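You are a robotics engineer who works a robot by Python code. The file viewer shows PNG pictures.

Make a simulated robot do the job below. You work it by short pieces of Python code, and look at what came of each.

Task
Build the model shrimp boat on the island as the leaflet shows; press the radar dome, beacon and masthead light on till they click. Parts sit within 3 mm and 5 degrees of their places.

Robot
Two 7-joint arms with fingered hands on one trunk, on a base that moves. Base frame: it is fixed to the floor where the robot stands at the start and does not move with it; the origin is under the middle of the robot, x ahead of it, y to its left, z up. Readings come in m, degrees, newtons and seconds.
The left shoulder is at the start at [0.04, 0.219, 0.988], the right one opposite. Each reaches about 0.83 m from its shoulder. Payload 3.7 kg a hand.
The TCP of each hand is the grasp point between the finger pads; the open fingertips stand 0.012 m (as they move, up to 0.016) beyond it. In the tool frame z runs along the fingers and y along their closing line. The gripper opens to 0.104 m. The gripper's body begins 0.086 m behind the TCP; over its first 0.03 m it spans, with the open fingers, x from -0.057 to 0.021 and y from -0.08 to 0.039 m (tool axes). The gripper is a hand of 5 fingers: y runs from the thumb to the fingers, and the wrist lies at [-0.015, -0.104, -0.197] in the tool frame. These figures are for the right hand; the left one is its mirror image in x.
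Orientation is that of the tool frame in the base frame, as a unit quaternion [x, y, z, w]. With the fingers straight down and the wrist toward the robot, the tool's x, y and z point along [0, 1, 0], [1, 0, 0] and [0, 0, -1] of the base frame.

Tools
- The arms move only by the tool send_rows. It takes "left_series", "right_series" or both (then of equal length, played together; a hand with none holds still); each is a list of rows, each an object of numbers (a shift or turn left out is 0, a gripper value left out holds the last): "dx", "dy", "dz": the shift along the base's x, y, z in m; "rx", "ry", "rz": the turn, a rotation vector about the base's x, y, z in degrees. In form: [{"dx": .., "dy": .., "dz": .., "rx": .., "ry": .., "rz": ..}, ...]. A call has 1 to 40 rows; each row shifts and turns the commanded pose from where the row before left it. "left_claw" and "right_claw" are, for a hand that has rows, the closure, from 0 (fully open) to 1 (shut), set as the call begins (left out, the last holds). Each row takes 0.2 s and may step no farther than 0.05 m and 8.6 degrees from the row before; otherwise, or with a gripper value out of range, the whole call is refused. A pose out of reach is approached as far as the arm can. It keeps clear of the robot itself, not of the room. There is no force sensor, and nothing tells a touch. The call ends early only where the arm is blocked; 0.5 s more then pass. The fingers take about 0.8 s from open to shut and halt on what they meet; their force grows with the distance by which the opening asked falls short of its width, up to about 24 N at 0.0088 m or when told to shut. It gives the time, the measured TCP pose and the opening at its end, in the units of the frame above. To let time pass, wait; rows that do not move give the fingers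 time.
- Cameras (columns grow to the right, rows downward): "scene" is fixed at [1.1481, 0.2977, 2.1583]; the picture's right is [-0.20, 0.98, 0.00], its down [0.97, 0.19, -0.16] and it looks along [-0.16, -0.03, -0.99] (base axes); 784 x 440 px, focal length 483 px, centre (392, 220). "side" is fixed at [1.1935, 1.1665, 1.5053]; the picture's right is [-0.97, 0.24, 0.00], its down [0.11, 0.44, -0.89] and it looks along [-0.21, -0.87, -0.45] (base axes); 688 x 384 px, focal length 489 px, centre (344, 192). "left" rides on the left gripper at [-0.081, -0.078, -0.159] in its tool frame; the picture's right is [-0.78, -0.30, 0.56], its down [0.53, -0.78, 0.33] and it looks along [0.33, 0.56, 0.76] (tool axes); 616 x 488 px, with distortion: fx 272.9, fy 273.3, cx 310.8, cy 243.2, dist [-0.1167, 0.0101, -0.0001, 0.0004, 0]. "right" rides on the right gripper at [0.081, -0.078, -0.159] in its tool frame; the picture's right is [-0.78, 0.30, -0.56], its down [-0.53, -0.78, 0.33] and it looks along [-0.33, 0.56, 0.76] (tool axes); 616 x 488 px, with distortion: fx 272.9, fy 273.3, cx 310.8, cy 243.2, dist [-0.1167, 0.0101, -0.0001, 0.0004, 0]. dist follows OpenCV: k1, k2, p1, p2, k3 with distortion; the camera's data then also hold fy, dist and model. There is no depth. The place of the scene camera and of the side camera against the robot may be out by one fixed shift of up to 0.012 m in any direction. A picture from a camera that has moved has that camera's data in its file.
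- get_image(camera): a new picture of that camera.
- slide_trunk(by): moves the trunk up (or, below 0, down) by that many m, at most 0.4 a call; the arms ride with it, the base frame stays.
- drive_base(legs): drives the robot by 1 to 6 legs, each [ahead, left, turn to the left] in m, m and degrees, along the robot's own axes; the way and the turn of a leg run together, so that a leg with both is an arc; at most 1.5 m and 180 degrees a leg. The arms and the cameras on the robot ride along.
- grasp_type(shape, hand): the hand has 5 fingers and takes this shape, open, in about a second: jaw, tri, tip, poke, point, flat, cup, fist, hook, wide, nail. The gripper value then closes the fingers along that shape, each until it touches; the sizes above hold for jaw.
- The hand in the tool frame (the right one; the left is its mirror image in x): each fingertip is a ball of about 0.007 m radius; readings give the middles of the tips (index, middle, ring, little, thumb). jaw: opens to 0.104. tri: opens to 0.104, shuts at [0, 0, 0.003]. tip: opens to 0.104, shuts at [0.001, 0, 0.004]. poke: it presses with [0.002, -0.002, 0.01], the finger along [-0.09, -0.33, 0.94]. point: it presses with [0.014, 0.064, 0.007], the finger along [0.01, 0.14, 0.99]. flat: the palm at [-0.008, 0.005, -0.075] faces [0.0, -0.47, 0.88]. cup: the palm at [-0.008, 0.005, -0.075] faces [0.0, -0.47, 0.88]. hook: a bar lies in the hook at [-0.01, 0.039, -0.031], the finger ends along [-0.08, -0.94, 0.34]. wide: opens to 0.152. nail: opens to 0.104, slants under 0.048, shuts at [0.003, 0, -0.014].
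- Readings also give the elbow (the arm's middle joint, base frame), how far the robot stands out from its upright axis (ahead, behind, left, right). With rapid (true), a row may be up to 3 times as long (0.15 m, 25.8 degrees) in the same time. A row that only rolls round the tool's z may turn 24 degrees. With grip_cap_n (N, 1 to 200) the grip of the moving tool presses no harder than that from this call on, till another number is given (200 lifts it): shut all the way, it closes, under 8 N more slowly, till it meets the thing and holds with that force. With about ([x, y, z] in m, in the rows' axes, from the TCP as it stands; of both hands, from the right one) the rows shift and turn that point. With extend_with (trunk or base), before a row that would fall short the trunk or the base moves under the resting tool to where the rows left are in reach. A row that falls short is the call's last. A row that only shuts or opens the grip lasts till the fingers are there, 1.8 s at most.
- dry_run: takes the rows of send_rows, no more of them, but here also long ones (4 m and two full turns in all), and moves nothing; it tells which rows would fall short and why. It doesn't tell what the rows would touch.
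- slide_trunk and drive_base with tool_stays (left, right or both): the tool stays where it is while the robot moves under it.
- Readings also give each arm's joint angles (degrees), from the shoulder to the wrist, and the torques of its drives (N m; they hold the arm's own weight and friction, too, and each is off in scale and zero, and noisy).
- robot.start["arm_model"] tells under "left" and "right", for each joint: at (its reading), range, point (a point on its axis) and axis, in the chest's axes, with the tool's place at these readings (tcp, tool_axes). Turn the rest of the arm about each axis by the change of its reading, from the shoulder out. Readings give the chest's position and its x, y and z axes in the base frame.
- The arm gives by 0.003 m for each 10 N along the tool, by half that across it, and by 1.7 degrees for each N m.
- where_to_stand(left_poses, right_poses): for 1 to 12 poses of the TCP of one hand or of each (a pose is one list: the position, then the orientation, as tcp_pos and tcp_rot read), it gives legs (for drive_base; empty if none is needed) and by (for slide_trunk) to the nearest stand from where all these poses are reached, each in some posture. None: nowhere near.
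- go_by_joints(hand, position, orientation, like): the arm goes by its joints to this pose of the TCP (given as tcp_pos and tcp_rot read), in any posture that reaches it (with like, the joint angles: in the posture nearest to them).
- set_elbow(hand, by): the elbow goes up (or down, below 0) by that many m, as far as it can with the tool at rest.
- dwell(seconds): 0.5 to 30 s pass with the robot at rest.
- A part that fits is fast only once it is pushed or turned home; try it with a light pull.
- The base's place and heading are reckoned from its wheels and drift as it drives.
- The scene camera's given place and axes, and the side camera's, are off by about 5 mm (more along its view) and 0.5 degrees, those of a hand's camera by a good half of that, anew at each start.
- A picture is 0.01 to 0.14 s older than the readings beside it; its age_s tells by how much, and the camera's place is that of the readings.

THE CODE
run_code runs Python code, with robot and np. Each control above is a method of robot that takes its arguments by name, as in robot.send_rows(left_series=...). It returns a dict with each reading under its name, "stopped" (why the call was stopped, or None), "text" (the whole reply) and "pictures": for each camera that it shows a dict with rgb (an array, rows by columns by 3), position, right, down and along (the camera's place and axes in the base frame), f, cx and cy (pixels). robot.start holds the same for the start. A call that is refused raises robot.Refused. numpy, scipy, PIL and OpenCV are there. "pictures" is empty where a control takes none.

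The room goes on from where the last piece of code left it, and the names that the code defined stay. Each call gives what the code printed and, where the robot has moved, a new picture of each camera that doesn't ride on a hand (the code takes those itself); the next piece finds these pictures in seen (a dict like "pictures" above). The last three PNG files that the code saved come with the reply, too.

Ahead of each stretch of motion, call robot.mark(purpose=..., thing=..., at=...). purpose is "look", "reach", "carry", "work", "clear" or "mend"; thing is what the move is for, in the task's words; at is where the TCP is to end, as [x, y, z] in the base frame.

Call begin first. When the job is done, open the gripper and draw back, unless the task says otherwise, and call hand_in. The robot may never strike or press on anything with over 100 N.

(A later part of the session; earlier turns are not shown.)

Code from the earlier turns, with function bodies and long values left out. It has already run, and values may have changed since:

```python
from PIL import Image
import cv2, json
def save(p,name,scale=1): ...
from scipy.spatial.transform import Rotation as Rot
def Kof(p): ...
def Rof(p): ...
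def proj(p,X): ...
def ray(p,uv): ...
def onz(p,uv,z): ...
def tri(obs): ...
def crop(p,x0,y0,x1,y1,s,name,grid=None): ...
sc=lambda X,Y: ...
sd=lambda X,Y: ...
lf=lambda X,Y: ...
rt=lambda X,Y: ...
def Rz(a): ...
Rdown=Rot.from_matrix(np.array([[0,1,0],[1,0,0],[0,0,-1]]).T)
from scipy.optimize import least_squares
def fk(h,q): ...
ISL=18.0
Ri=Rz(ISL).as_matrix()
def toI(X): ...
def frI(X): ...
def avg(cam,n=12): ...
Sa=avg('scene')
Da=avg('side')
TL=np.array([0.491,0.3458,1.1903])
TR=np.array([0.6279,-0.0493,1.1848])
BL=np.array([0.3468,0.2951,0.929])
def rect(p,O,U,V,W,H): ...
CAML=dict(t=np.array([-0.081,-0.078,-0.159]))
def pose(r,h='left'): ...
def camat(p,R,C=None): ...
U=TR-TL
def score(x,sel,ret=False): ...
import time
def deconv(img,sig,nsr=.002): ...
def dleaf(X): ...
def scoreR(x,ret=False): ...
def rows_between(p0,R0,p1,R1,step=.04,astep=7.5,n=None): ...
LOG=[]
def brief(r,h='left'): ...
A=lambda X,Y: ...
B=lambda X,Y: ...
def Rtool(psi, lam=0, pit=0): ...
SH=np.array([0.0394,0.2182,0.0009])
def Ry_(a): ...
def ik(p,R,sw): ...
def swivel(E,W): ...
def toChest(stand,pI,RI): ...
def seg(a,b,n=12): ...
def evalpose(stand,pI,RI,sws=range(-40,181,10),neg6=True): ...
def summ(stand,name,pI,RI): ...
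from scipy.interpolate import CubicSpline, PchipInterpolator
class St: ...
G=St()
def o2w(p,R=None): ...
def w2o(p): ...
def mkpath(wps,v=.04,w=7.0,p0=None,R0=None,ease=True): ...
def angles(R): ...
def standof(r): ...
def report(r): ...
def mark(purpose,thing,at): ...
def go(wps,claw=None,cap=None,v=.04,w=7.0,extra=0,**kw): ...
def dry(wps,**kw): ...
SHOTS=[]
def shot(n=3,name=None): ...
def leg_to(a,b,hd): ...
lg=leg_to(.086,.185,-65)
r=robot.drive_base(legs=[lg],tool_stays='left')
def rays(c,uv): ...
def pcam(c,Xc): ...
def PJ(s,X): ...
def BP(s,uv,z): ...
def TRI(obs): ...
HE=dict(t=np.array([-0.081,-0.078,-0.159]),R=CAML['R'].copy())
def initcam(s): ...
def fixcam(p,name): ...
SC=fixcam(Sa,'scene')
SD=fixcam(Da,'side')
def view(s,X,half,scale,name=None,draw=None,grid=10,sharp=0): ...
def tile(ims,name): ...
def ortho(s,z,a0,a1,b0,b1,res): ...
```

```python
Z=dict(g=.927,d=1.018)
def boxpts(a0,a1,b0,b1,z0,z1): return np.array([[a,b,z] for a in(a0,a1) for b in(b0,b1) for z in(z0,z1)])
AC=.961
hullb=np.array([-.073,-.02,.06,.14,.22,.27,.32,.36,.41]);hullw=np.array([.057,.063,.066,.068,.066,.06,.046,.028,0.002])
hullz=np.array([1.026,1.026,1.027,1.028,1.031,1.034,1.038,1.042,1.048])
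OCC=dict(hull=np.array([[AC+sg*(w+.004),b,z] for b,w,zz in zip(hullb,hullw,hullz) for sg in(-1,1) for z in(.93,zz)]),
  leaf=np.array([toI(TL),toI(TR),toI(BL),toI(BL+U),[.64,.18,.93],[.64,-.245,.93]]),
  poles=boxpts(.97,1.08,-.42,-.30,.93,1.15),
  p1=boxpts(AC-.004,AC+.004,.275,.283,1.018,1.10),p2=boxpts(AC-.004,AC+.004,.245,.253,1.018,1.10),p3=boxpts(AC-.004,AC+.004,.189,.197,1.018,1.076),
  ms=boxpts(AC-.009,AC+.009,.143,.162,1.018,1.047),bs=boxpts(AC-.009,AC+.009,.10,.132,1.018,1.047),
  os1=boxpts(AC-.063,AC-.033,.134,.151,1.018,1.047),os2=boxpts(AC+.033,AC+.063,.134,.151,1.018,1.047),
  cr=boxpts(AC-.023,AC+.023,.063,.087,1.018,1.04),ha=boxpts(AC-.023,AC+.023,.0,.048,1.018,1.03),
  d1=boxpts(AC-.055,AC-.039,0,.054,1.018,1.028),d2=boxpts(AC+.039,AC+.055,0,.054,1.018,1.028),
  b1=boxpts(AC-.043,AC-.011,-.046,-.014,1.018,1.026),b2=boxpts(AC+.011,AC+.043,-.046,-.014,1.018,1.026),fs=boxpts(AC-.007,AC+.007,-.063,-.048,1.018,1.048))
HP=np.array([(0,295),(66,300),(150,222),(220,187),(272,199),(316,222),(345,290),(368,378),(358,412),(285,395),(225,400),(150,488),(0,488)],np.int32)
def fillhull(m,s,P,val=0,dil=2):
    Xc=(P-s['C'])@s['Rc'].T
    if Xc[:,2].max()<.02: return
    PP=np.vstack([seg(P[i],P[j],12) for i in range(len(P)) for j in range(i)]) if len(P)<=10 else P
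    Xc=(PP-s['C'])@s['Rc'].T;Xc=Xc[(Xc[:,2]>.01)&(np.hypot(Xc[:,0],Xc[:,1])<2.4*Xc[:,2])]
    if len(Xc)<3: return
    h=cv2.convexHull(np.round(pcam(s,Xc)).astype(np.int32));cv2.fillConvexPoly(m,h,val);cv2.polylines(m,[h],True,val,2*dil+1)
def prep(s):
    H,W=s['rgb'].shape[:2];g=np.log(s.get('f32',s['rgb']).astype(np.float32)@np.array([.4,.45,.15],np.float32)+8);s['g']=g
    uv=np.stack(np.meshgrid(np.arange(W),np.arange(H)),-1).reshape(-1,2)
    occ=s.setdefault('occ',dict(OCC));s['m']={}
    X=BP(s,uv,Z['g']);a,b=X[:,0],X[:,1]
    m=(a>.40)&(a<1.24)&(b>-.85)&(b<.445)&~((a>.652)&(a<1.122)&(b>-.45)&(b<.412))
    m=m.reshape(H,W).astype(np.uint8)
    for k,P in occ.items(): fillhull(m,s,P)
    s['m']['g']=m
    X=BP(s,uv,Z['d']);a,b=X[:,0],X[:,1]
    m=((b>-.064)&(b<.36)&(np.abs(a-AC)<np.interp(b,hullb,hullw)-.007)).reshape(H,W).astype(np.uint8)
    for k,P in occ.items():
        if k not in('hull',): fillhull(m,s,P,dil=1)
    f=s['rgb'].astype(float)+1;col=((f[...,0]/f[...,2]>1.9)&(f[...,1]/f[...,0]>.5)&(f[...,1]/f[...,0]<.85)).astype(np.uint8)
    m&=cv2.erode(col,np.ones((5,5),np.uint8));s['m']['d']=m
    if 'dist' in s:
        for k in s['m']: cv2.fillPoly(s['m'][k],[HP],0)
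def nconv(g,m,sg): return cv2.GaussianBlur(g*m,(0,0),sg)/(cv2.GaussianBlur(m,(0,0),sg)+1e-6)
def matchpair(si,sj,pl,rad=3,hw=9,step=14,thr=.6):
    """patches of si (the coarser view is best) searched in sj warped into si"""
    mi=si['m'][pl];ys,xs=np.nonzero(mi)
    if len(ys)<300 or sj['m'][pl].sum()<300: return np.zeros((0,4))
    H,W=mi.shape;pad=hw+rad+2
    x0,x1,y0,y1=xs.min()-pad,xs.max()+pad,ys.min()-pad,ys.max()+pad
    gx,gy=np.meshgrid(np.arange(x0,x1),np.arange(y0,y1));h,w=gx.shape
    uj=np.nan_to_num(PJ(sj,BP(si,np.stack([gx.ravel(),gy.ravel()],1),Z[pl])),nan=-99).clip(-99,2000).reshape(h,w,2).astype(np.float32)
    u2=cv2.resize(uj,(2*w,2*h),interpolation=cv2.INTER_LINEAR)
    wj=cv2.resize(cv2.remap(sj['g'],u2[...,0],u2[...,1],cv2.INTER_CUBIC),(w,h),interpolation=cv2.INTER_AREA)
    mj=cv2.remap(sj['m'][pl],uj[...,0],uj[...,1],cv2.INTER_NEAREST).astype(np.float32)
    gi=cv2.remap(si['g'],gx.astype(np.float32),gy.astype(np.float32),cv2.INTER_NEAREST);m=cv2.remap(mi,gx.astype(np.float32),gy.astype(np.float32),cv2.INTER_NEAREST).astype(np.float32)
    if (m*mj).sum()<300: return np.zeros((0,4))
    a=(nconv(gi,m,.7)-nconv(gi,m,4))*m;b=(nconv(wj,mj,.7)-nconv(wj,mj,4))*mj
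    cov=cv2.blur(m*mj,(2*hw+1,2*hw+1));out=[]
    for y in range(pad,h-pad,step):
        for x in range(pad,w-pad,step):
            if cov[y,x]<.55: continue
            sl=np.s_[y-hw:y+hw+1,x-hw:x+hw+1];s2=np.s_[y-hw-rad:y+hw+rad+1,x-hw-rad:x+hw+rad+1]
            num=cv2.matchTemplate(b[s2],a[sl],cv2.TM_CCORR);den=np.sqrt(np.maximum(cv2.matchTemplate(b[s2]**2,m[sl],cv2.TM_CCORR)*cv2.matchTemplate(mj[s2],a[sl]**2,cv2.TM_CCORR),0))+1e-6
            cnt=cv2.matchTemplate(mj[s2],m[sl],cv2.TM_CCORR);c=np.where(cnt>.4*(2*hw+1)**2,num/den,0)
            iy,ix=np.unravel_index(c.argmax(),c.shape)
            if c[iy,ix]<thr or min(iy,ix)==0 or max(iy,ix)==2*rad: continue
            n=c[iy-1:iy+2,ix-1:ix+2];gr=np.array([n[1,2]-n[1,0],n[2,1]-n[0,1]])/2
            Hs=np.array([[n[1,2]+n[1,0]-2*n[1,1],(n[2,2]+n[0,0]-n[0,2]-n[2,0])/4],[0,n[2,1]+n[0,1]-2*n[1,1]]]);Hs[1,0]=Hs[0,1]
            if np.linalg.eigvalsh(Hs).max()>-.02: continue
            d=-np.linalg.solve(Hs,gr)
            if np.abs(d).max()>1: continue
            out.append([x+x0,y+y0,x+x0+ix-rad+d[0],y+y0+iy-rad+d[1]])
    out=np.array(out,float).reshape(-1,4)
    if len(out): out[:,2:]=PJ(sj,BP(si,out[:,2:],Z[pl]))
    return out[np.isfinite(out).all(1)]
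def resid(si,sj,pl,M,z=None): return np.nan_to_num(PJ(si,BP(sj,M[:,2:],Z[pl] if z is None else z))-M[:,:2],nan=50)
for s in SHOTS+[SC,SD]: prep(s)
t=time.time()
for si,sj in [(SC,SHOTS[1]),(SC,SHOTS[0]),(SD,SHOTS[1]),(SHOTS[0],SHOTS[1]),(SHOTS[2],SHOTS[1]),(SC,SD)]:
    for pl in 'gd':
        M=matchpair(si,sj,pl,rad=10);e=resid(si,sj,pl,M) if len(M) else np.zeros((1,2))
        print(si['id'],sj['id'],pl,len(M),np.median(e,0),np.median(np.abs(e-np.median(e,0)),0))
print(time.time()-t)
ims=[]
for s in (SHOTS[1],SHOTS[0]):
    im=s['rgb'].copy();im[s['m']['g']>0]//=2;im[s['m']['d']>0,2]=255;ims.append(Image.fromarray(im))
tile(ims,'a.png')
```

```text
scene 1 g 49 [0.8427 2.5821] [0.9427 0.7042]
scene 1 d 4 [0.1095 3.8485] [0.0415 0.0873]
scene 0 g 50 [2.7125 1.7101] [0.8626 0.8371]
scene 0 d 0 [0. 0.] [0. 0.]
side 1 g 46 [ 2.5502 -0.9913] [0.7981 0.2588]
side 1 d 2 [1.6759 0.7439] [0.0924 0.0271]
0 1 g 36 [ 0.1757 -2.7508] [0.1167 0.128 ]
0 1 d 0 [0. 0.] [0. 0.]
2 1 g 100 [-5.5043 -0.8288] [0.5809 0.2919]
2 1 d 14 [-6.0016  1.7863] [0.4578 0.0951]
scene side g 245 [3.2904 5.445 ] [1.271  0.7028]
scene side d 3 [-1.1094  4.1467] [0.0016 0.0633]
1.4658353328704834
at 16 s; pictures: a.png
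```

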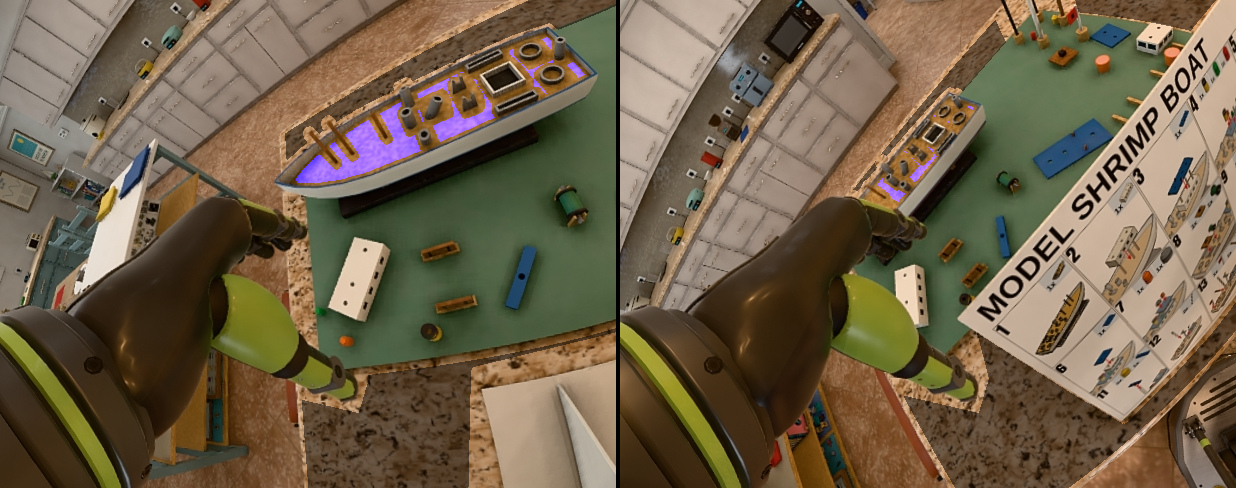

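```python
GR=[dict(yaw=18.,off=np.zeros(3)),dict(yaw=18.,off=np.array([0,.008,0.]))]
SHOTS[0]['grp']=0;SHOTS[1]['grp']=0;SHOTS[2]['grp']=1
HE0=dict(t=HE['t'].copy(),R=HE['R'].copy())
PAIRS={};PTS=[]
def rv(v): return cv2.Rodrigues(np.asarray(v,float))[0]
def lg3(R): return Rot.from_matrix(R).as_rotvec()
def meas_tcp():
    t=np.mean([s['rd'][1].T@(s['position']-s['rd'][0]) for s in SHOTS],0);R=Rot.from_matrix(np.array([Rof(s)@s['rd'][1] for s in SHOTS])).mean().as_matrix()
    HE0['R']=R
    for s in SHOTS:
        R2=Rof(s).T@R;p2=s['position']-R2@t
        s['mt']=((p2+s['rd'][0])/2,Rot.from_matrix(np.array([R2,s['rd'][1]])).mean().as_matrix())
def tcp_of(s):
    R=s['Rc'].T@HE['R'];return s['C']-R@HE['t'],R
def pred_tcp(s):
    g=GR[s['grp']];M=Rz(-g['yaw']).as_matrix();return M@s['mt'][0]+g['off'],M@s['mt'][1]
def getst(b):
    k,o=b
    if k=='cam': return (o['C'].copy(),o['Rc'].copy())
    if k=='he': return (HE['t'].copy(),HE['R'].copy())
    if k=='grp': return (o['yaw'],o['off'].copy())
    if k=='z': return Z[o]
def setst(b,st,d):
    k,o=b
    if k=='cam': o['C']=st[0]+d[:3];o['Rc']=st[1]@rv(d[3:])
    if k=='he': HE['t']=st[0]+d[:3];HE['R']=st[1]@rv(d[3:])
    if k=='grp': o['yaw']=st[0]+np.degrees(d[2]);o['off']=st[1]+[d[0],d[1],0]
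    if k=='z': Z[o]=st+d[0]
DIM=dict(cam=6,he=6,grp=3,z=1)
def key(b): return (b[0],b[1] if isinstance(b[1],str) or b[1] is None else id(b[1]))
def solve(free,factors,it=6,verbose=False):
    idx={};n=0
    for b in free: idx[key(b)]=n;n+=DIM[b[0]]
    for _ in range(it):
        Hh=np.zeros((n,n));g=np.zeros(n);cost=0
        for f,blocks,rob in factors:
            bl=[b for b in blocks if key(b) in idx]
            if not bl: continue
            r0=f();w=np.ones(r0.size)
            if rob: w=np.repeat(1/(1+(r0.reshape(-1,2)**2).sum(1)/rob**2),2)
            r0=r0.ravel();J=[];ii=[]
            for b in bl:
                st=getst(b);D_=DIM[b[0]]
                for k in range(D_):
                    d=np.zeros(D_);d[k]=1e-6;setst(b,st,d);J.append((f().ravel()-r0)/1e-6);ii.append(idx[key(b)]+k)
                setst(b,st,np.zeros(D_))
            J=np.array(J);J[:,np.abs(J).max(0)>1e6]=0
            Hh[np.ix_(ii,ii)]+=(J*w)@J.T;g[ii]+=(J*w)@r0;cost+=(w*r0**2).sum()
        d=-np.linalg.solve(Hh+1e-3*np.eye(n),g)
        for b in free: setst(b,getst(b),d[idx[key(b)]:idx[key(b)]+DIM[b[0]]])
        if np.abs(d).max()<2e-6: break
    return np.linalg.inv(Hh+1e-3*np.eye(n)),idx
def f_pair(si,sj,pl,M,rob=2.5):
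    sg=.3 if ('dist' in si and 'dist' in sj) else .5
    return (lambda:resid(si,sj,pl,M)/sg,[('cam',si),('cam',sj),('z',pl)],rob)
def f_prior(s,sp=.001,sr=.2):
    def f():
        p,R=tcp_of(s);p2,R2=pred_tcp(s);return np.r_[(p-p2)/sp,lg3(R@R2.T)/np.radians(sr)]
    return (f,[('cam',s),('he',None),('grp',GR[s['grp']])],0)
def f_fix(s): return (lambda:np.r_[(s['C']-s['C0'])/.01,lg3(s['Rc'].T@s['Rc0'])/.012],[('cam',s)],0)
f_he=(lambda:np.r_[(HE['t']-HE0['t'])/.003,lg3(HE['R'].T@HE0['R'])/.006],[('he',None)],0)
def resol(s,pl):
    ys,xs=np.nonzero(s['m'][pl][::6,::6])
    if not len(ys): return 9
    X=BP(s,np.stack([xs,ys],1)*6,Z[pl]);d=np.linalg.norm(X-s['C'],axis=1);return np.median(d**1.5/np.sqrt(s['C'][2]-Z[pl]))/s['f']
def addpair(a,b,rad=3):
    for pl in 'gd':
        si,sj=(a,b) if resol(a,pl)>resol(b,pl) else (b,a)
        M=matchpair(si,sj,pl,rad=rad);k=(str(a['id']),str(b['id']),pl)
        if len(M)>=4: PAIRS[k]=(si,sj,pl,M)
        else: PAIRS.pop(k,None)
def ba(rob=2.5,it=6):
    meas_tcp();used=sorted({s['grp'] for s in SHOTS}-{0})
    free=[('cam',s) for s in SHOTS+[SC,SD]]+[('he',None),('z','g'),('z','d')]+[('grp',GR[g]) for g in used]
    F=[f_pair(*v,rob=rob) for v in PAIRS.values()]+[f_prior(s,*s.get('pw',(.001,.2))) for s in SHOTS]+[f_fix(SC),f_fix(SD),f_he]
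    cov,idx=solve(free,F,it)
    e=np.concatenate([np.linalg.norm(resid(*v),axis=1) for v in PAIRS.values()])
    i=idx[('he',None)]
    print('BA',len(e),'med %.2f p90 %.2f'%(np.median(e),np.percentile(e,90)),'Z',{k:round(v,5) for k,v in Z.items()},'HE',HE['t'],'+-',np.sqrt(np.diag(cov)[i:i+3]),np.degrees(lg3(HE0['R'].T@HE['R'])))
allp=[(SC,SHOTS[1]),(SC,SHOTS[0]),(SD,SHOTS[1]),(SD,SHOTS[0]),(SHOTS[0],SHOTS[1]),(SHOTS[2],SHOTS[1]),(SC,SD)]
for rad,rob in ((10,10),(3,2.5),(2,2.5)):
    for a,b in allp: addpair(a,b,rad)
    ba(rob,10)
print(GR,SC['C']-SC['C0'],SD['C']-SD['C0'])
for k,v in PAIRS.items(): print(k,len(v[3]),np.median(np.linalg.norm(resid(*v),axis=1)).round(2))
```

```text
BA 476 med 0.08 p90 0.25 Z {'g': np.float64(0.92514), 'd': np.float64(1.01883)} HE [-0.0812 -0.0765 -0.1599] +- [0.0022 0.002  0.0028] [ 0.0301 -0.0668 -0.1547]
BA 467 med 0.06 p90 0.17 Z {'g': np.float64(0.92506), 'd': np.float64(1.01873)} HE [-0.0814 -0.0766 -0.1599] +- [0.0022 0.002  0.0028] [ 0.0321 -0.0814 -0.1527]
BA 468 med 0.06 p90 0.17 Z {'g': np.float64(0.92506), 'd': np.float64(1.01875)} HE [-0.0814 -0.0765 -0.1599] +- [0.0022 0.002  0.0028] [ 0.0297 -0.0877 -0.154 ]
[{'yaw': 18.0, 'off': array([0., 0., 0.])}, {'yaw': np.float64(17.73452993881331), 'off': array([0.0016, 0.0057, 0.    ])}] [ 0.0056 -0.0026 -0.0071] [-0.0005  0.001  -0.0026]
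('scene', '1', 'g') 45 0.07
('scene', '1', 'd') 5 0.08
('scene', '0', 'g') 50 0.09
('side', '1', 'g') 43 0.08
('side', '0', 'g') 41 0.07
('0', '1', 'g') 38 0.07
('2', '1', 'g') 99 0.03
('2', '1', 'd') 15 0.08
('scene', 'side', 'g') 132 0.06
at 16 s; pictures: none, as the robot has not moved
```

```python
from scipy.ndimage import map_coordinates, gaussian_filter1d
def line(p,q,n=None,trim=.08):
    p,q=np.array(p,float),np.array(q,float);n=n or max(3,int(np.linalg.norm(q-p)/.002))
    t=np.linspace(trim,1-trim,n)[:,None];return p+t*(q-p),np.tile((q-p)/np.linalg.norm(q-p),(n,1))
def basis(ax):
    ax=np.array(ax,float);ax/=np.linalg.norm(ax);u=np.cross([0,1,0] if abs(ax[1])<.9 else [0,0,1],ax);u/=np.linalg.norm(u);return u,np.cross(ax,u),ax
def circ(c,r,ax=(0,0,1),n=24,s=None,side=0,half=75):
    u,v,ax=basis(ax);c=np.array(c,float)
    if side:
        d=s['C']-c;a0=np.arctan2(d@v,d@u)+(0 if side>0 else np.pi);a=a0+np.radians(np.linspace(-half,half,n//2))
    else: a=np.arange(n)*2*np.pi/n
    return c+r*(np.outer(np.cos(a),u)+np.outer(np.sin(a),v)),np.outer(-np.sin(a),u)+np.outer(np.cos(a),v)
def sil(s,c,ax,r,t0,t1,n=12,r1=None,sides=(-1,1)):
    _,_,ax=basis(ax);c=np.array(c,float);d=s['C']-c;d=d-ax*(d@ax);D_=np.linalg.norm(d);d/=D_;w=np.cross(ax,d);k=r/D_
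    return [line(c+ax*t0+r*(k*d+sg*np.sqrt(1-k*k)*w),c+ax*t1+(r1 or r)*(k*d+sg*np.sqrt(1-k*k)*w),n,0) for sg in sides]
def boxedges(s,c,R,h,bottom=True,n=14,skip=()):
    """c centre, R axes in columns, h half sizes; edges with a face toward the camera"""
    cl=R.T@(s['C']-c);vis={(k,sg):(sg*cl[k]>h[k]+.02*np.linalg.norm(cl)) for k in range(3) for sg in(-1,1)};out=[]
    for k in range(3):
        i,j=[x for x in range(3) if x!=k]
        for si in(-1,1):
            for sj in(-1,1):
                if k!=2 and sj==-1 and not bottom: continue
                p=np.zeros(3);p[i]=si*h[i];p[j]=sj*h[j];q=p.copy();p[k]=-h[k];q[k]=h[k]
                P,T=line(c+R@p,c+R@q,n if k<2 else max(3,n//3),.08 if k<2 else .2)
                if not(vis[(i,si)] or vis[(j,sj)]) or (k==2 and h[2]<.004) or (k,si,sj) in skip: P=P*np.nan
                out.append((P,T))
    return out
def chans(s):
    if 'ch' not in s:
        f=s.get('f32',s['rgb']).astype(np.float32);s['ch']=[cv2.GaussianBlur(f[...,k],(0,0),.4) for k in range(3)]
    return s['ch']
def efit(model,x0,shots,free=None,rads=(4,2.5,1.5,1.2),prior=None,mask=None,gmin=4,quiet=False,ccan=None):
    x=dict(x0);free=[k for k in (free or x.keys())]
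    def ev(x,s):
        cs=model(x,s);return np.vstack([c[0] for c in cs]),np.vstack([c[1] for c in cs])
    for rad in rads:
        obs=[]
        for s in shots:
            P,T=ev(x,s);u=PJ(s,P);t=PJ(s,P+T*1e-4)-u;t/=np.linalg.norm(t,axis=1)[:,None]+1e-12;nr=np.stack([-t[:,1],t[:,0]],1)
            H,W=s['rgb'].shape[:2];ok=np.isfinite(u).all(1)&(u[:,0]>3)&(u[:,0]<W-4)&(u[:,1]>3)&(u[:,1]<H-4);u=np.nan_to_num(u);nr=np.nan_to_num(nr)
            m=(mask or {}).get(s['id'],s.get('em'))
            if m is not None: ok&=m[np.clip(u[:,1],0,H-1).astype(int),np.clip(u[:,0],0,W-1).astype(int)]>0
            o=np.arange(-rad-1,rad+1.01,.25);Q=u[:,None]+o[None,:,None]*nr[:,None]
            pr=np.stack([map_coordinates(c,[Q[...,1],Q[...,0]],order=3,mode='nearest') for c in chans(s)],-1)
            gr=np.linalg.norm(gaussian_filter1d(pr,1.5,axis=1,order=1,mode='nearest'),axis=-1)*4
            pk=np.zeros_like(gr,bool);pk[:,1:-1]=(gr[:,1:-1]>=gr[:,:-2])&(gr[:,1:-1]>gr[:,2:]);sc_=np.where(pk&(np.abs(o)<=rad),np.minimum(gr,40)**.7*np.exp(-.5*(o/(rad*.8))**2),0)
            i=np.clip(sc_.argmax(1),1,len(o)-2);ar=np.arange(len(i));g0,g1,g2=gr[ar,i-1],gr[ar,i],gr[ar,i+1]
            d=o[i]+.25*np.clip(.5*(g0-g2)/(g0-2*g1+g2-1e-9),-1,1);ok&=(sc_.max(1)>0)&(g1>gmin)
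            obs.append((s,ok,u+d[:,None]*nr,nr,np.minimum(g1/20,1)**.5*(1 if 'dist' in s else .7)))
        def res(v):
            y=dict(x);y.update(zip(free,v/1000));out=[]
            for s,ok,q,nr,w in obs: out.append(np.nan_to_num(((PJ(s,ev(y,s)[0])-q)*nr).sum(1)*w)[ok])
            out.append([.3*(y[k]-x0[k])/(prior or {}).get(k,.05) for k in free]);return np.concatenate(out)
        o=least_squares(res,np.array([x[k] for k in free])*1000,loss='cauchy',f_scale=max(.25,rad*.2),diff_step=None,max_nfev=30);x.update(zip(free,map(float,o.x/1000)))
    sd_=np.sqrt(np.diag(np.linalg.pinv(o.jac.T@o.jac)))*.3
    if not quiet:
        print('fit n',[int(ob[1].sum()) for ob in obs],'med %.2f'%np.median(np.abs(o.fun)),' '.join(('%s=%.2f°(%.2f)'%(k,np.degrees(x[k]),np.degrees(e/1000)) if k in('yaw','tx','ty') else '%s=%.1f(%.1f)'%(k,x[k]*1000,e)) for k,e in zip(free,sd_)))
    return x
def mp(model,x,s): return np.vstack([c[0] for c in model(x,s)])
def show(model,x,shots,X,half,scale,name='a.png',extra=[]):
    tile([view(s,X,half,scale,draw=[mp(model,x,s)]+extra) for s in shots],name)
def Rp(x): return rv([x.get('tx',0),x.get('ty',0),0])@rv([0,0,x.get('yaw',0)])
def m_box(x,s):
    R=Rp(x);top=np.array([x['a'],x['b'],x['z']]);out=boxedges(s,top-R[:,2]*x['H']/2,R,[x['L']/2,x['W']/2,x['H']/2],bottom=x.get('bot',1))
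    for k in ('h1','h2','h3'):
        if k in x: out.append(circ(top+R[:,0]*x[k],x['hr'],R[:,2],16))
    return out
print(TRI([(SC,sc(1260,167)-.5),(SHOTS[1],np.array([518,454])/1.5-.17)]),TRI([(SC,sc(1207,281)-.5),(SHOTS[1],np.array([547.5,374.5])/1.5-.17)]))
cab=dict(a=.786,b=.301,z=.966,yaw=np.radians(148),L=.118,W=.05,H=.036,h1=.045,h2=.015,h3=-.041,hr=.0035)
cab=efit(m_box,cab,[SHOTS[1],SC,SD],rads=(5,4,2.5,1.5,1.2))
show(m_box,cab,[SHOTS[1],SC,SD],[cab['a'],cab['b'],.95],48,5)
```

```text
(array([0.7559, 0.3254, 0.9659]), [[-0.2, 0.1], [-0.1, 0.0]]) (array([0.8278, 0.2794, 0.9662]), [[-0.2, 0.0], [-0.1, 0.0]])
fit n [118, 144, 138] med 0.12 a=792.0(0.1) b=302.8(0.1) z=965.9(0.1) yaw=147.46°(0.13) L=117.8(0.2) W=52.0(0.2) H=31.6(0.3) h1=46.2(0.2) h2=15.9(0.2) h3=-39.9(0.2) hr=0.0(0.1)
crop 1 u=X/5+310.5 v=Y/5+229.5 (480, 480)
crop scene u=X/5+467.5 v=Y/5+78.5 (480, 480)
crop side u=X/5+490.5 v=Y/5+227.5 (480, 480)
at 16 s; pictures: a.png
```

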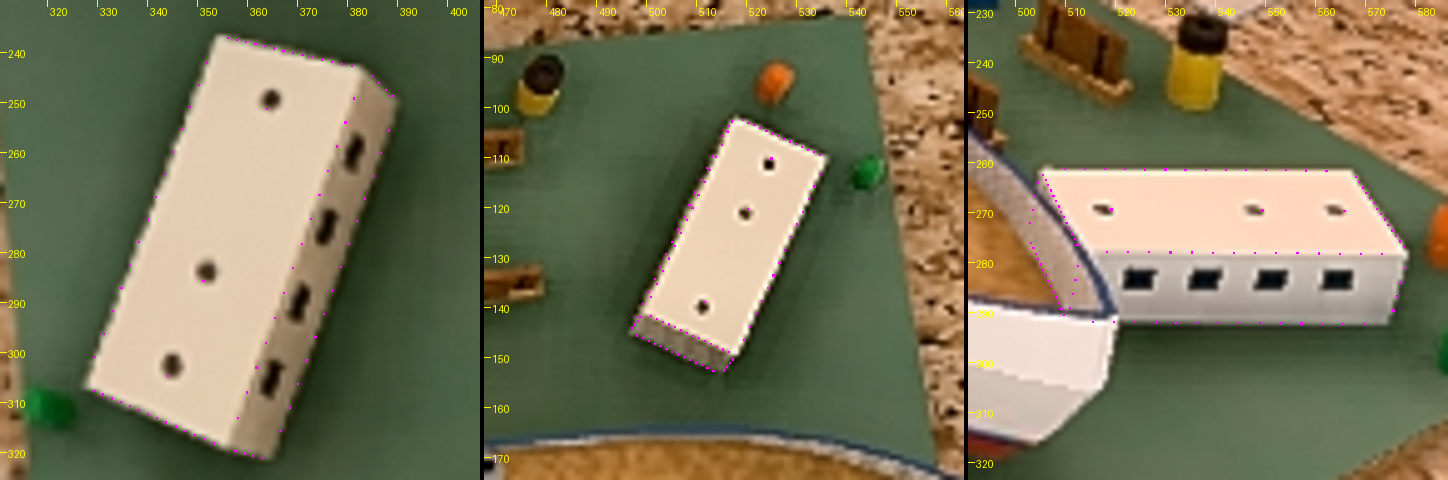

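```python
def ax_(x): return rv([x.get('tx',0),x.get('ty',0),0])[:,2]
def m_cyl(x,s):
    ax=ax_(x);top=np.array([x['a'],x['b'],x['z']]);H=x['H'];out=sil(s,top,ax,x['r'],-H*x.get('f0',.9),-H*x.get('f1',.08),14)
    out.append(circ(top,x['r'],ax,20,s,-1))
    if x.get('near',0): out.append(circ(top,x['r'],ax,20,s,1))
    if x.get('bot',1): out.append(circ(top-ax*H,x['r'],ax,20,s,1,60))
    return out
def m_cap(x,s):
    # cylinder of height H-r with a half ball on top; (a,b,z) is the middle of its underside
    ax=ax_(x);c=np.array([x['a'],x['b'],x['z']]);H,r=x['H'],x['r'];out=sil(s,c,ax,r,.001,H-r,8)
    cs=c+ax*(H-r);d=s['C']-cs;D_=np.linalg.norm(d);d/=D_;u=ax-d*(ax@d);u/=np.linalg.norm(u);w=np.cross(d,u);a=np.radians(np.linspace(-85,85,14));k=r/D_
    out.append((cs+d*r*k+r*np.sqrt(1-k*k)*(np.outer(np.cos(a),u)+np.outer(np.sin(a),w)),np.outer(-np.sin(a),u)+np.outer(np.cos(a),w)))
    out.append(circ(c,r,ax,24,s,1,70));return out
S1=SHOTS[1];V3=[S1,SC,SD]
cab=efit(m_box,dict(cab,hr=.003),V3,rads=(1.5,1.2),prior=dict(hr=.0003))
b_=lambda X,Y:np.array([X/4.5+269.5,Y/4.5+9.5])
PEG={}
for n,o in dict(p1=[(SC,sc(1302,443)-.5),(SD,sd(903,575)-.5),(S1,b_(186,549))],p2=[(SC,sc(1250,450)-.5),(SD,sd(855,547)-.5),(S1,b_(266,503))],p3=[(SC,sc(1144,467)-.5),(SD,sd(770,540)-.5),(S1,b_(457,461))]).items():
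    X,e=TRI(o);print(n,X,e)
    PEG[n]=efit(m_cyl,dict(a=X[0],b=X[1],z=X[2],r=.0025,H=X[2]-1.0187),V3,free=['a','b','z','r'],rads=(1.5,1.2))
PT={}
for n,o,r_,H in [('green',[(SC,sc(1338,174)-.5),(SD,sd(1330,820)-.5)],.0065,.02),('beacon',[(SC,sc(1265,101)-.5),(SD,sd(1323,740)-.5)],.008,.025),('dome',[(SC,sc(1318,649)-.5),(SD,sd(762,980)-.5)],.012,.024),('red',[(SC,sc(274,711)-.5),(SD,sd(204,406)-.5)],.0065,.02),('yellow',[(SC,sc(172,692)-.5),(SD,sd(193,372)-.5)],.008,.02)]:
    X,e=TRI(o);print(n,X,e)
    PT[n]=efit(m_cap,dict(a=X[0],b=X[1],z=.934,r=r_,H=H),[SC,SD]+([S1] if n in('green','beacon') else [SHOTS[0]] if n in('red','yellow') else []),rads=(2,1.5,1.2),prior=dict(z=.002))
X,e=TRI([(SC,sc(1080,97)-.5),(SD,sd(1143,586)-.5)]);PT['funnel']=efit(m_cyl,dict(a=X[0],b=X[1],z=X[2],r=.011,H=X[2]-.934),V3,rads=(2,1.5,1.2))
tile([view(S1,[PT[n]['a'],PT[n]['b'],.945],16,9,draw=[mp(m,PT[n],S1)]) for n,m in(('green',m_cap),('beacon',m_cap),('funnel',m_cyl))]+[view(SD,[PT[n]['a'],PT[n]['b'],.945],16,9,draw=[mp(m,PT[n],SD)]) for n,m in(('beacon',m_cap),('dome',m_cap))],'a.png')
```

```text
fit n [126, 144, 141] med 0.11 a=792.0(0.1) b=302.8(0.1) z=965.8(0.1) yaw=147.45°(0.12) L=117.9(0.2) W=52.0(0.2) H=31.4(0.3) h1=42.8(0.2) h2=13.0(0.2) h3=-43.0(0.2) hr=3.0(0.1)
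p1 [0.9673 0.2776 1.0959] [[-0.8, 0.2], [0.0, 0.1], [-0.5, 0.1]]
fit n [46, 48, 48] med 0.10 a=967.8(0.1) b=278.8(0.1) z=1095.9(0.2) r=2.8(0.1)
p2 [0.9676 0.2481 1.0954] [[-0.8, 0.0], [0.2, 0.2], [-0.4, -0.1]]
fit n [47, 47, 47] med 0.10 a=967.6(0.1) b=248.9(0.1) z=1095.1(0.2) r=2.8(0.1)
p3 [0.9676 0.1934 1.0732] [[-0.5, 0.8], [0.6, -0.2], [-0.1, 0.1]]
fit n [48, 48, 48] med 0.11 a=967.6(0.1) b=193.1(0.1) z=1073.2(0.2) r=2.8(0.1)
green [0.758  0.3839 0.9426] [[-0.0, 0.0], [0.0, -0.0]]
fit n [42, 42, 42] med 0.14 a=758.2(0.1) b=384.4(0.2) z=933.9(0.3) r=6.1(0.1) H=19.1(0.5)
beacon [0.7036 0.3431 0.9444] [[-0.2, 0.3], [0.2, -0.1]]
fit n [42, 42, 41] med 0.12 a=704.0(0.1) b=343.1(0.1) z=935.1(0.4) r=7.0(0.1) H=23.2(0.6)
dome [1.0687 0.3189 0.9421] [[-0.1, 0.3], [0.2, -0.0]]
fit n [36, 41] med 0.09 a=1068.5(0.2) b=318.2(0.3) z=935.4(0.7) r=11.4(0.2) H=19.6(0.8)
red [ 1.0324 -0.3388  0.9445] [[-0.0, 0.2], [0.2, -0.0]]
fit n [42, 42, 42] med 0.09 a=1032.4(0.2) b=-338.5(0.2) z=934.3(0.3) r=5.5(0.1) H=17.7(0.6)
yellow [ 1.0127 -0.4019  0.9426] [[-0.0, 0.1], [0.1, -0.0]]
fit n [41, 42, 41] med 0.10 a=1013.2(0.2) b=-401.3(0.2) z=935.4(0.4) r=7.3(0.2) H=19.3(0.6)
fit n [48, 48, 48] med 0.13 a=693.8(0.1) b=217.3(0.1) z=969.5(0.6) r=9.8(0.1) H=35.2(0.8)
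crop 1 u=X/9+302.5 v=Y/9+294.5 (288, 288)
crop 1 u=X/9+328.5 v=Y/9+323.5 (288, 288)
crop 1 u=X/9+415.5 v=Y/9+315.5 (288, 288)
crop side u=X/9+570.5 v=Y/9+257.5 (288, 288)
crop side u=X/9+414.5 v=Y/9+322.5 (288, 288)
at 16 s; pictures: a.png
```

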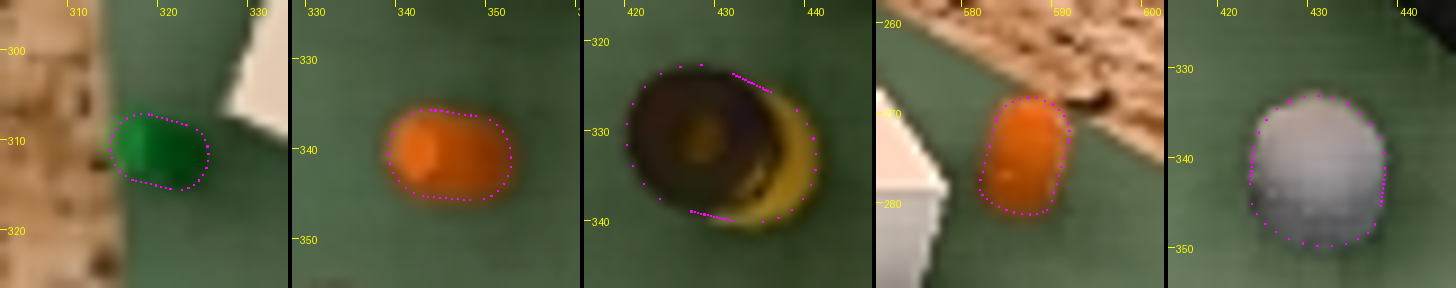

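```python
dA=.9677-AC
for k in OCC:
    if k not in('leaf','poles'): OCC[k]=OCC[k]+[dA,0,0]
AC=.9677
for s in SHOTS+[SC,SD]: s['occ']=dict(OCC);prep(s)
G.grp=1
def sync():
    g=GR[G.grp];G.yaw=float(g['yaw']);G.off=g['off'].copy()
def overlap(s,k,pl):
    ys,xs=np.nonzero(s['m'][pl][::8,::8])
    if not len(ys): return 0
    u=np.nan_to_num(PJ(k,BP(s,np.stack([xs,ys],1)*8.,Z[pl])),nan=-9).clip(-9,3000).astype(int);H,W=k['m'][pl].shape
    ok=(u[:,0]>=0)&(u[:,0]<W)&(u[:,1]>=0)&(u[:,1]<H);return k['m'][pl][u[ok,1],u[ok,0]].sum()
def pickkeys(s,n=4):
    c=[k for k in SHOTS if k is not s and 'm' in k and not k.get('bad')];out=[]
    for pl,nn in (('g',n-1),('d',2)):
        sc_=[(overlap(s,k,pl)*min(1,resol(s,pl)/resol(k,pl))**1.5,k) for k in c];sc_.sort(key=lambda x:-x[0]);m=0
        for v,k in sc_:
            if v<4 or m>=nn: break
            if any(k is o for o in out): m+=1;continue
            if any(np.linalg.norm(k['C']-o['C'])<.02 for o in out): continue
            out.append(k);m+=1
    return out+[SC]
def locate(s,first=False):
    meas_tcp();p,R=pred_tcp(s);s['C']=p+R@HE['t'];s['Rc']=HE['R']@R.T;prep(s);keys=pickkeys(s)
    for rad,rob in (((14,14),(4,3),(2,2.5)) if first else ((5,5),(2,2.5))):
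        for k in keys: addpair(s,k,rad)
        F=[f_pair(*v,rob=rob) for kk,v in PAIRS.items() if kk[0]==str(s['id'])]
        cov,_=solve([('cam',s)],F+[f_prior(s,*((.02,1.) if first else (.003,.5)))],10)
        if rad>4: prep(s)
    mine=[v for kk,v in PAIRS.items() if kk[0]==str(s['id'])]
    n={pl:sum(len(v[3]) for v in mine if v[2]==pl) for pl in 'gd'}
    e=np.concatenate([np.linalg.norm(resid(*v),axis=1) for v in mine]) if mine else np.array([9])
    solve([('grp',GR[s['grp']])],[f_prior(k) for k in SHOTS if k['grp']==s['grp']]) if s['grp'] else None
    sync();p,R=tcp_of(s)
    print('shot',s['id'],n,'med %.2f'%np.median(e),'sd',np.round(np.sqrt(np.diag(cov)[:3])*1e3,2),'TCP',p,angles(R),'vs cmd',np.round((p-G.p)*1e3,2),np.round(np.degrees(lg3(R@G.R.T)),2))
    G.p,G.R=p,R
def look(name=None,first=False,n=3,held=None):
    s=shot(n,name);s['grp']=G.grp;s['occ']=dict(OCC)
    if held is not None:
        p,R=o2w(*s['rd']);s['occ']['held']=p+held@R.T
    locate(s,first);return s
def shape(sh):
    r=robot.grasp_type(shape=sh,hand='left');LOG.append(r);G.last=r;print(sh,r['left_gripper_width'],r['left_fingertips']);return r
sync();G.p,G.R=tcp_of(SHOTS[2]);print(G.p,angles(G.R))
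OCC['cab']=np.array([[cab['a'],cab['b'],0]])+boxpts(-.06,.06,-.027,.027,.934,.967)@Rz(147.45).as_matrix().T
pre=np.array([cab['a'],cab['b'],1.015]);psi=np.degrees(cab['yaw'])-90
mark('reach','cabin (deckhouse)',pre)
shape('tri')
go([([.775,.295,1.09],Rtool(psi-8)),(pre,Rtool(psi))],claw=.22)
print(G.last['left_fingertips'])
s=look('left.png')
```

```text
[0.7076 0.2474 1.1715] [14.78 -0.09  0.06]
tri 0.1019 [[-0.0081, 0.058, 0.0027], [0.0089, 0.0589, 0.0036], [0.026, -0.008, -0.0503], [0.0359, -0.0092, -0.0548], [-0.0004, -0.0584, 0.0022]]
t 19.2 stop None tcp [0.7917 0.3037 1.0141] [57.45 -0.13 -0.1 ] err [-0.3  0.9 -0.9] w 0.0798 J [61.1, 112.0, -74.1, 101.1, 64.3, -92.3, 115.5] sw 75 d 0.419 leaf 0.102 stand [  0.085   0.187 -65.135   1.221]
[[-0.0093, 0.0476, 0.0047], [0.0088, 0.0483, 0.0044], [0.0242, -0.0066, -0.0557], [0.0368, -0.0069, -0.0619], [0.0004, -0.0488, 0.0031]]
shot 3 {'g': 54, 'd': 14} med 0.06 sd [0.4  0.35 0.2 ] TCP [0.7914 0.3039 1.0148] [57.45 -0.16 -0.2 ] vs cmd [-0.53  1.09 -0.24] [-0.26 -0.02  0.  ]
at 19 s; pictures: scene, side, left.png
```

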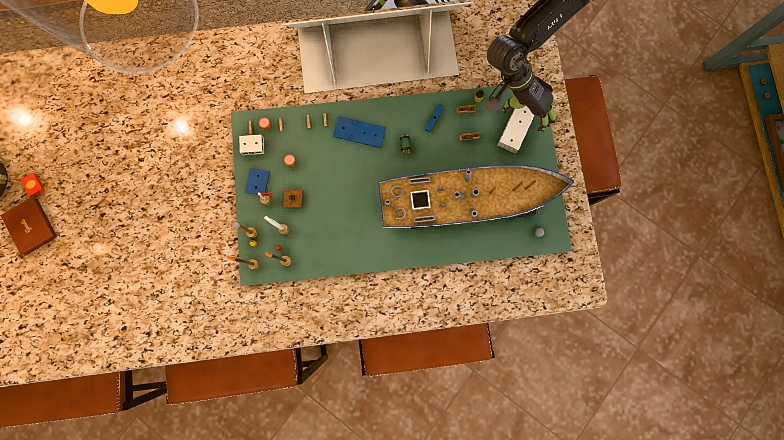

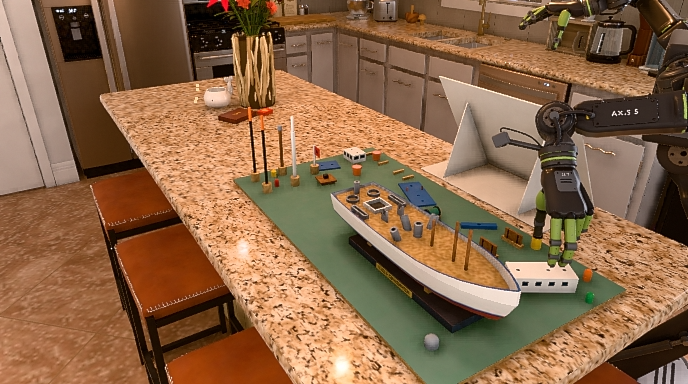

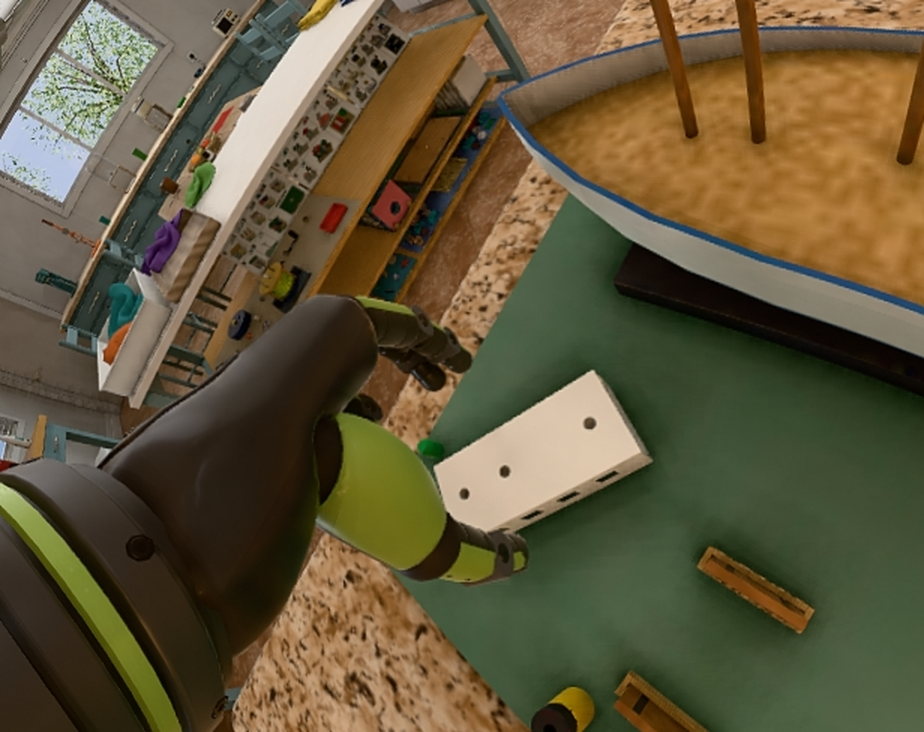

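```python
ba()
def tipsW(s):
    p,R=tcp_of(s);return p+s['tips']@R.T
def tipcirc(s,idx=(0,1,4),r=.007):
    return np.vstack([circ(c,r,s['C']-c,20)[0] for c in tipsW(s)[list(idx)]])
def handmask(s,extra=0):
    """rough mask of what the hand hides"""
    m=np.ones((488,616),np.uint8)
    cv2.fillPoly(m,[np.array([(0,295),(66,300),(150,222),(220,190),(262,197),(258,250),(240,270),(275,290),(302,340),(285,392),(225,400),(150,488),(0,488)],np.int32)],0)
    T=tipsW(s);u=PJ(s,T);rr=273*.0085/((T-s['C'])@s['Rc'][2])+extra
    for i,root in ((0,(250,212)),(1,(240,232)),(4,(275,352))):
        if i==1 and s['tips'][1][2]<-.03: continue
        cv2.line(m,tuple(int(v) for v in u[i]),root,0,int(2*rr[i]+3))
    return m
s=SHOTS[3];s['em']=handmask(s)
cab=efit(m_box,cab,[SHOTS[1],SC,SD,s],rads=(2,1.5,1.2),prior=dict(hr=.0005))
im=view(s,(350,300),(110,115),4.2,'a.png',draw=[mp(m_box,cab,s),tipcirc(s)])
print(tcp_of(s))
```

```text
BA 536 med 0.06 p90 0.18 Z {'g': np.float64(0.92398), 'd': np.float64(1.01792)} HE [-0.082  -0.0761 -0.1598] +- [0.0016 0.0016 0.0028] [ 0.0185 -0.1034 -0.1596]
fit n [126, 144, 140, 118] med 0.11 a=792.8(0.1) b=302.6(0.1) z=964.8(0.1) yaw=147.52°(0.07) L=118.1(0.1) W=51.9(0.1) H=31.8(0.3) h1=42.9(0.1) h2=12.9(0.1) h3=-43.1(0.1) hr=3.2(0.0)
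crop 3 u=X/4.2+239.5 v=Y/4.2+184.5 (924, 966)
(array([0.7917, 0.3035, 1.0143]), array([[-0.8431,  0.5378,  0.0006],
       [ 0.5378,  0.8431, -0.0038],
       [-0.0026, -0.0029, -1.    ]]))
at 19 s; pictures: a.png
```

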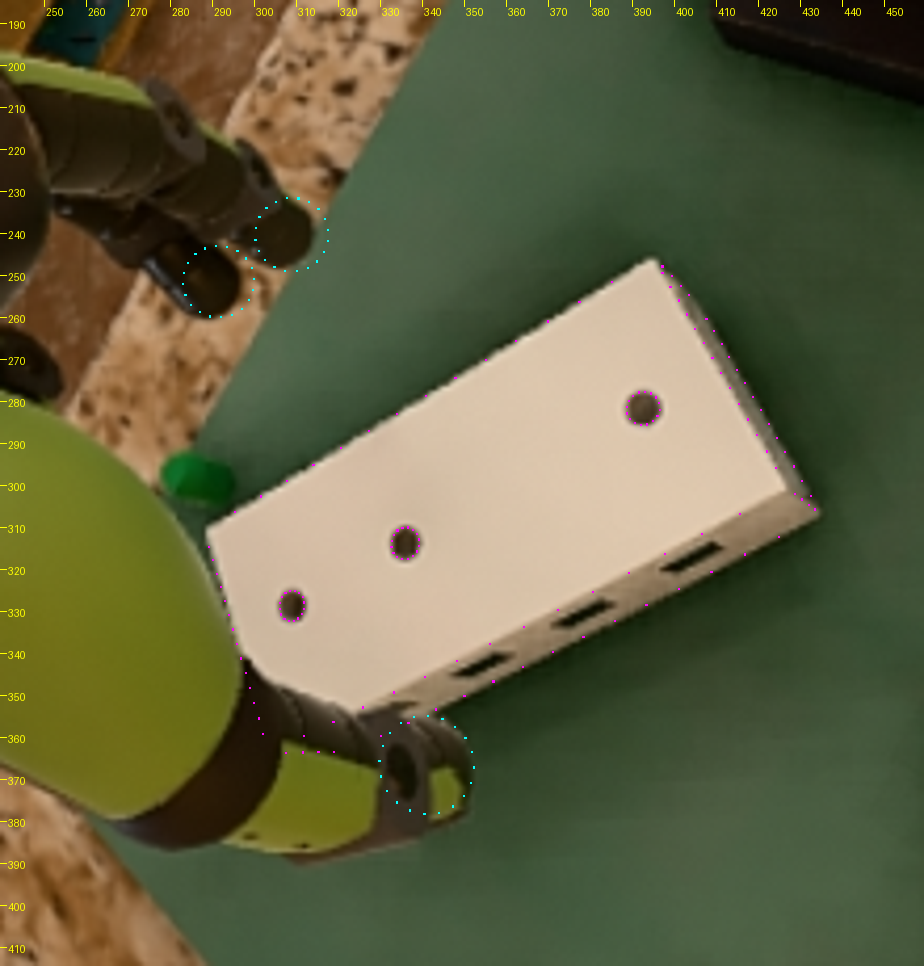

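```python
def resync():
    s=SHOTS[-1];sync();G.p,G.R=tcp_of(s)
def grip(c,cap=None,n=1):
    kw=dict(left_series=[dict(dx=0.)]*n,left_claw=float(c))
    if cap is not None: kw['grip_cap_n']=cap
    r=robot.send_rows(**kw);LOG.append(r);G.last=r;report(r);print('tips',r['left_fingertips']);return r
resync();psi=np.degrees(cab['yaw'])-90
tg=np.array([cab['a'],cab['b'],.960])
mark('reach','cabin (deckhouse)',tg)
go([(tg,Rtool(psi))],v=.022)
grip(1,15)
s=look();s['em']=handmask(s)
c2=efit(m_box,cab,[s],free=['a','b','yaw'],rads=(4,2,1.5,1.2))
im=view(s,(350,280),(120,115),4,'a.png',draw=[mp(m_box,c2,s),tipcirc(s)])
```

```text
t 20.3 stop None tcp [0.7925 0.3038 0.9597] [57.6   0.01  0.11] err [-0.3  1.1 -0.3] w 0.0798 J [58.6, 108.7, -81.3, 99.4, 62.6, -85.0, 121.2] sw 68 d 0.425 leaf 0.098 stand [  0.085   0.187 -65.094   1.221]
t 22.4 stop None tcp [0.7926 0.304  0.9602] [57.6   0.01  0.11] err [-0.3  1.3  0.2] w 0.0453 J [58.6, 108.8, -81.3, 99.4, 62.6, -85.0, 121.1] sw 68 d 0.425 leaf 0.098 stand [  0.085   0.187 -65.094   1.221]
tips [[-0.0076, 0.0299, 0.004], [0.0088, 0.0306, 0.0039], [0.0254, -0.007, -0.0614], [0.0361, -0.0083, -0.0667], [0.0001, -0.0312, 0.0035]]
shot 4 {'g': 50, 'd': 73} med 0.13 sd [0.13 0.08 0.07] TCP [0.7926 0.3032 0.9608] [57.65  0.04  0.11] vs cmd [-0.28  0.54  0.78] [ 0.11 -0.02  0.13]
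fit n [86] med 0.13 a=792.3(0.0) b=302.1(0.1) yaw=147.92°(0.10)
crop 4 u=X/4+229.5 v=Y/4+164.5 (960, 920)
at 22 s; pictures: scene, side, a.png
```

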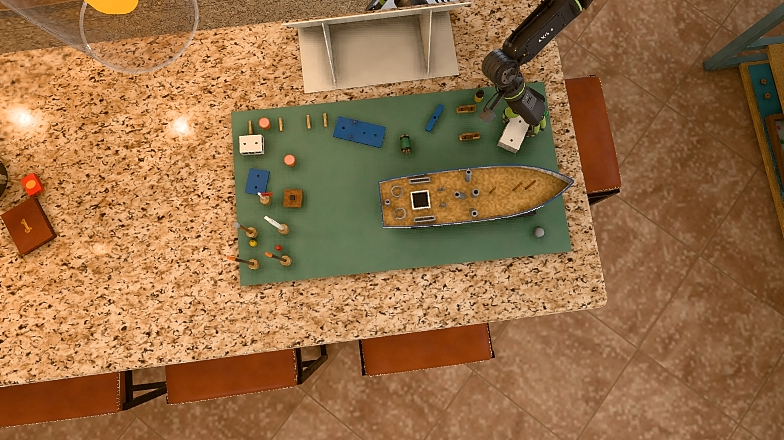

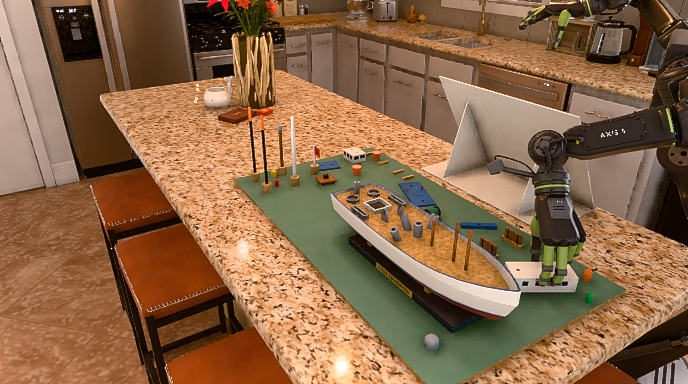

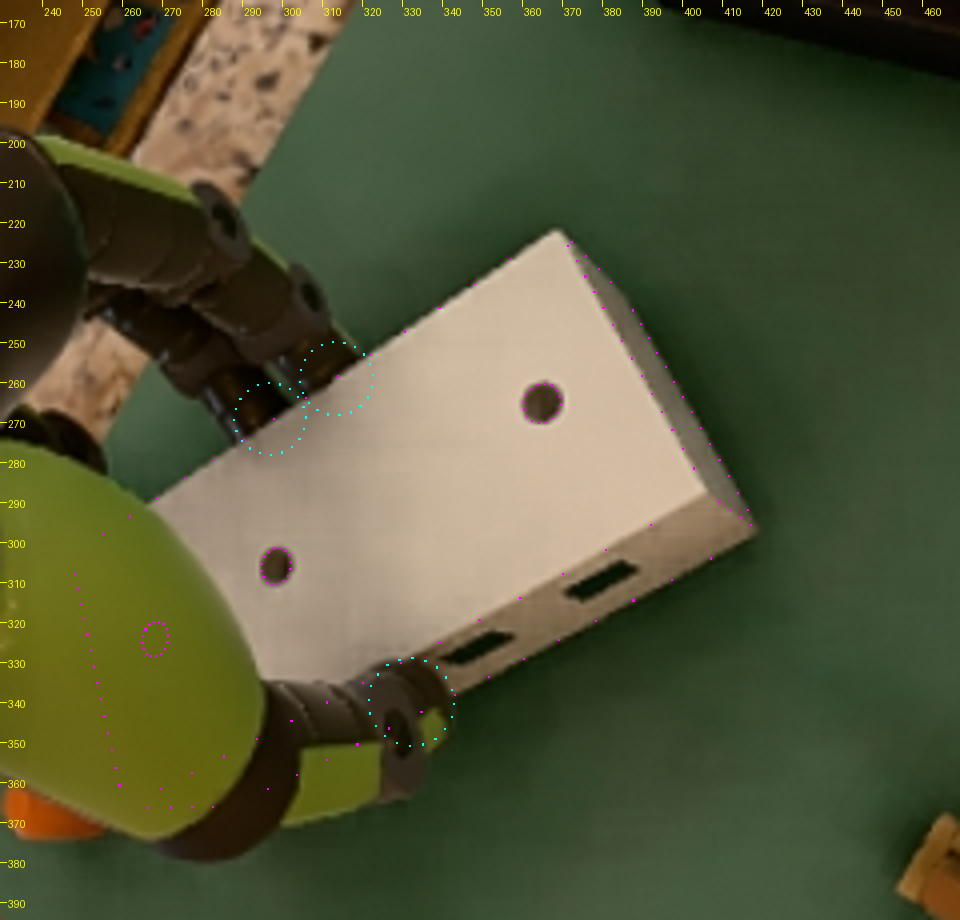

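```python
def inhand(x,s):
    p,R=tcp_of(s);return R.T@(np.array([x['a'],x['b'],x['z']])-p),R.T@Rp(x)
def fromhand(x,rel,s):
    p,R=tcp_of(s);c=p+R@rel[0];M=R@rel[1];y=dict(x);y.update(a=c[0],b=c[1],z=c[2])
    z=M[:,2];k=np.cross([0,0,1],z);an=np.arcsin(np.linalg.norm(k));k=k/(np.linalg.norm(k)+1e-12)*an
    M2=rv(k).T@M;y.update(tx=k[0],ty=k[1],yaw=np.arctan2(M2[1,0],M2[0,0]));return y
rel=inhand(c2,s);print(rel)
del OCC['cab']
heldbox=boxpts(-.061,.061,-.028,.028,-.006,.03)
tg=np.array([AC,.236,1.137])
mark('carry','cabin (deckhouse)',tg)
go([(G.p+[0,0,.05],None),([.83,.29,1.11],Rtool(42)),([.92,.25,1.145],Rtool(10)),(tg,Rtool(0))],v=.035,w=6.5)
s=look('left.png',held=heldbox);s['em']=handmask(s)
c3=efit(m_box,fromhand(c2,rel,s),[s],free=['a','b','z','yaw','tx','ty'],rads=(3,2,1.5,1.2))
print(inhand(c3,s))
```

```text
(array([-0.0003, -0.0011, -0.004 ]), array([[ 1.    , -0.0049,  0.0007],
       [-0.0049, -1.    ,  0.0019],
       [ 0.0007, -0.0019, -1.    ]]))
t 25.3 stop None tcp [0.9695 0.2354 1.1378] [-0.19  0.07  0.09] err [ 1.8 -0.6  0.8] w 0.0449 J [67.6, 85.5, -32.8, 49.5, 50.8, -79.7, 20.6] sw 123 d 0.571 leaf 0.095 stand [  0.085   0.187 -65.086   1.221]
shot 5 {'g': 133, 'd': 32} med 0.10 sd [0.2  0.16 0.2 ] TCP [0.969  0.2347 1.1364] [-0.18 -0.04  0.  ] vs cmd [ 1.27 -1.33 -0.58] [-0.04 -0.   -0.18]
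fit n [85] med 0.09 a=967.8(0.1) b=234.3(0.1) z=1140.3(0.3) yaw=89.96°(0.11) tx=0.10°(0.14) ty=0.61°(0.22)
(array([-0.0004, -0.0011, -0.0039]), array([[ 1.    , -0.0024, -0.0025],
       [-0.0024, -0.9999,  0.0108],
       [-0.0025, -0.0108, -0.9999]]))
at 25 s; pictures: scene, side, left.png
```

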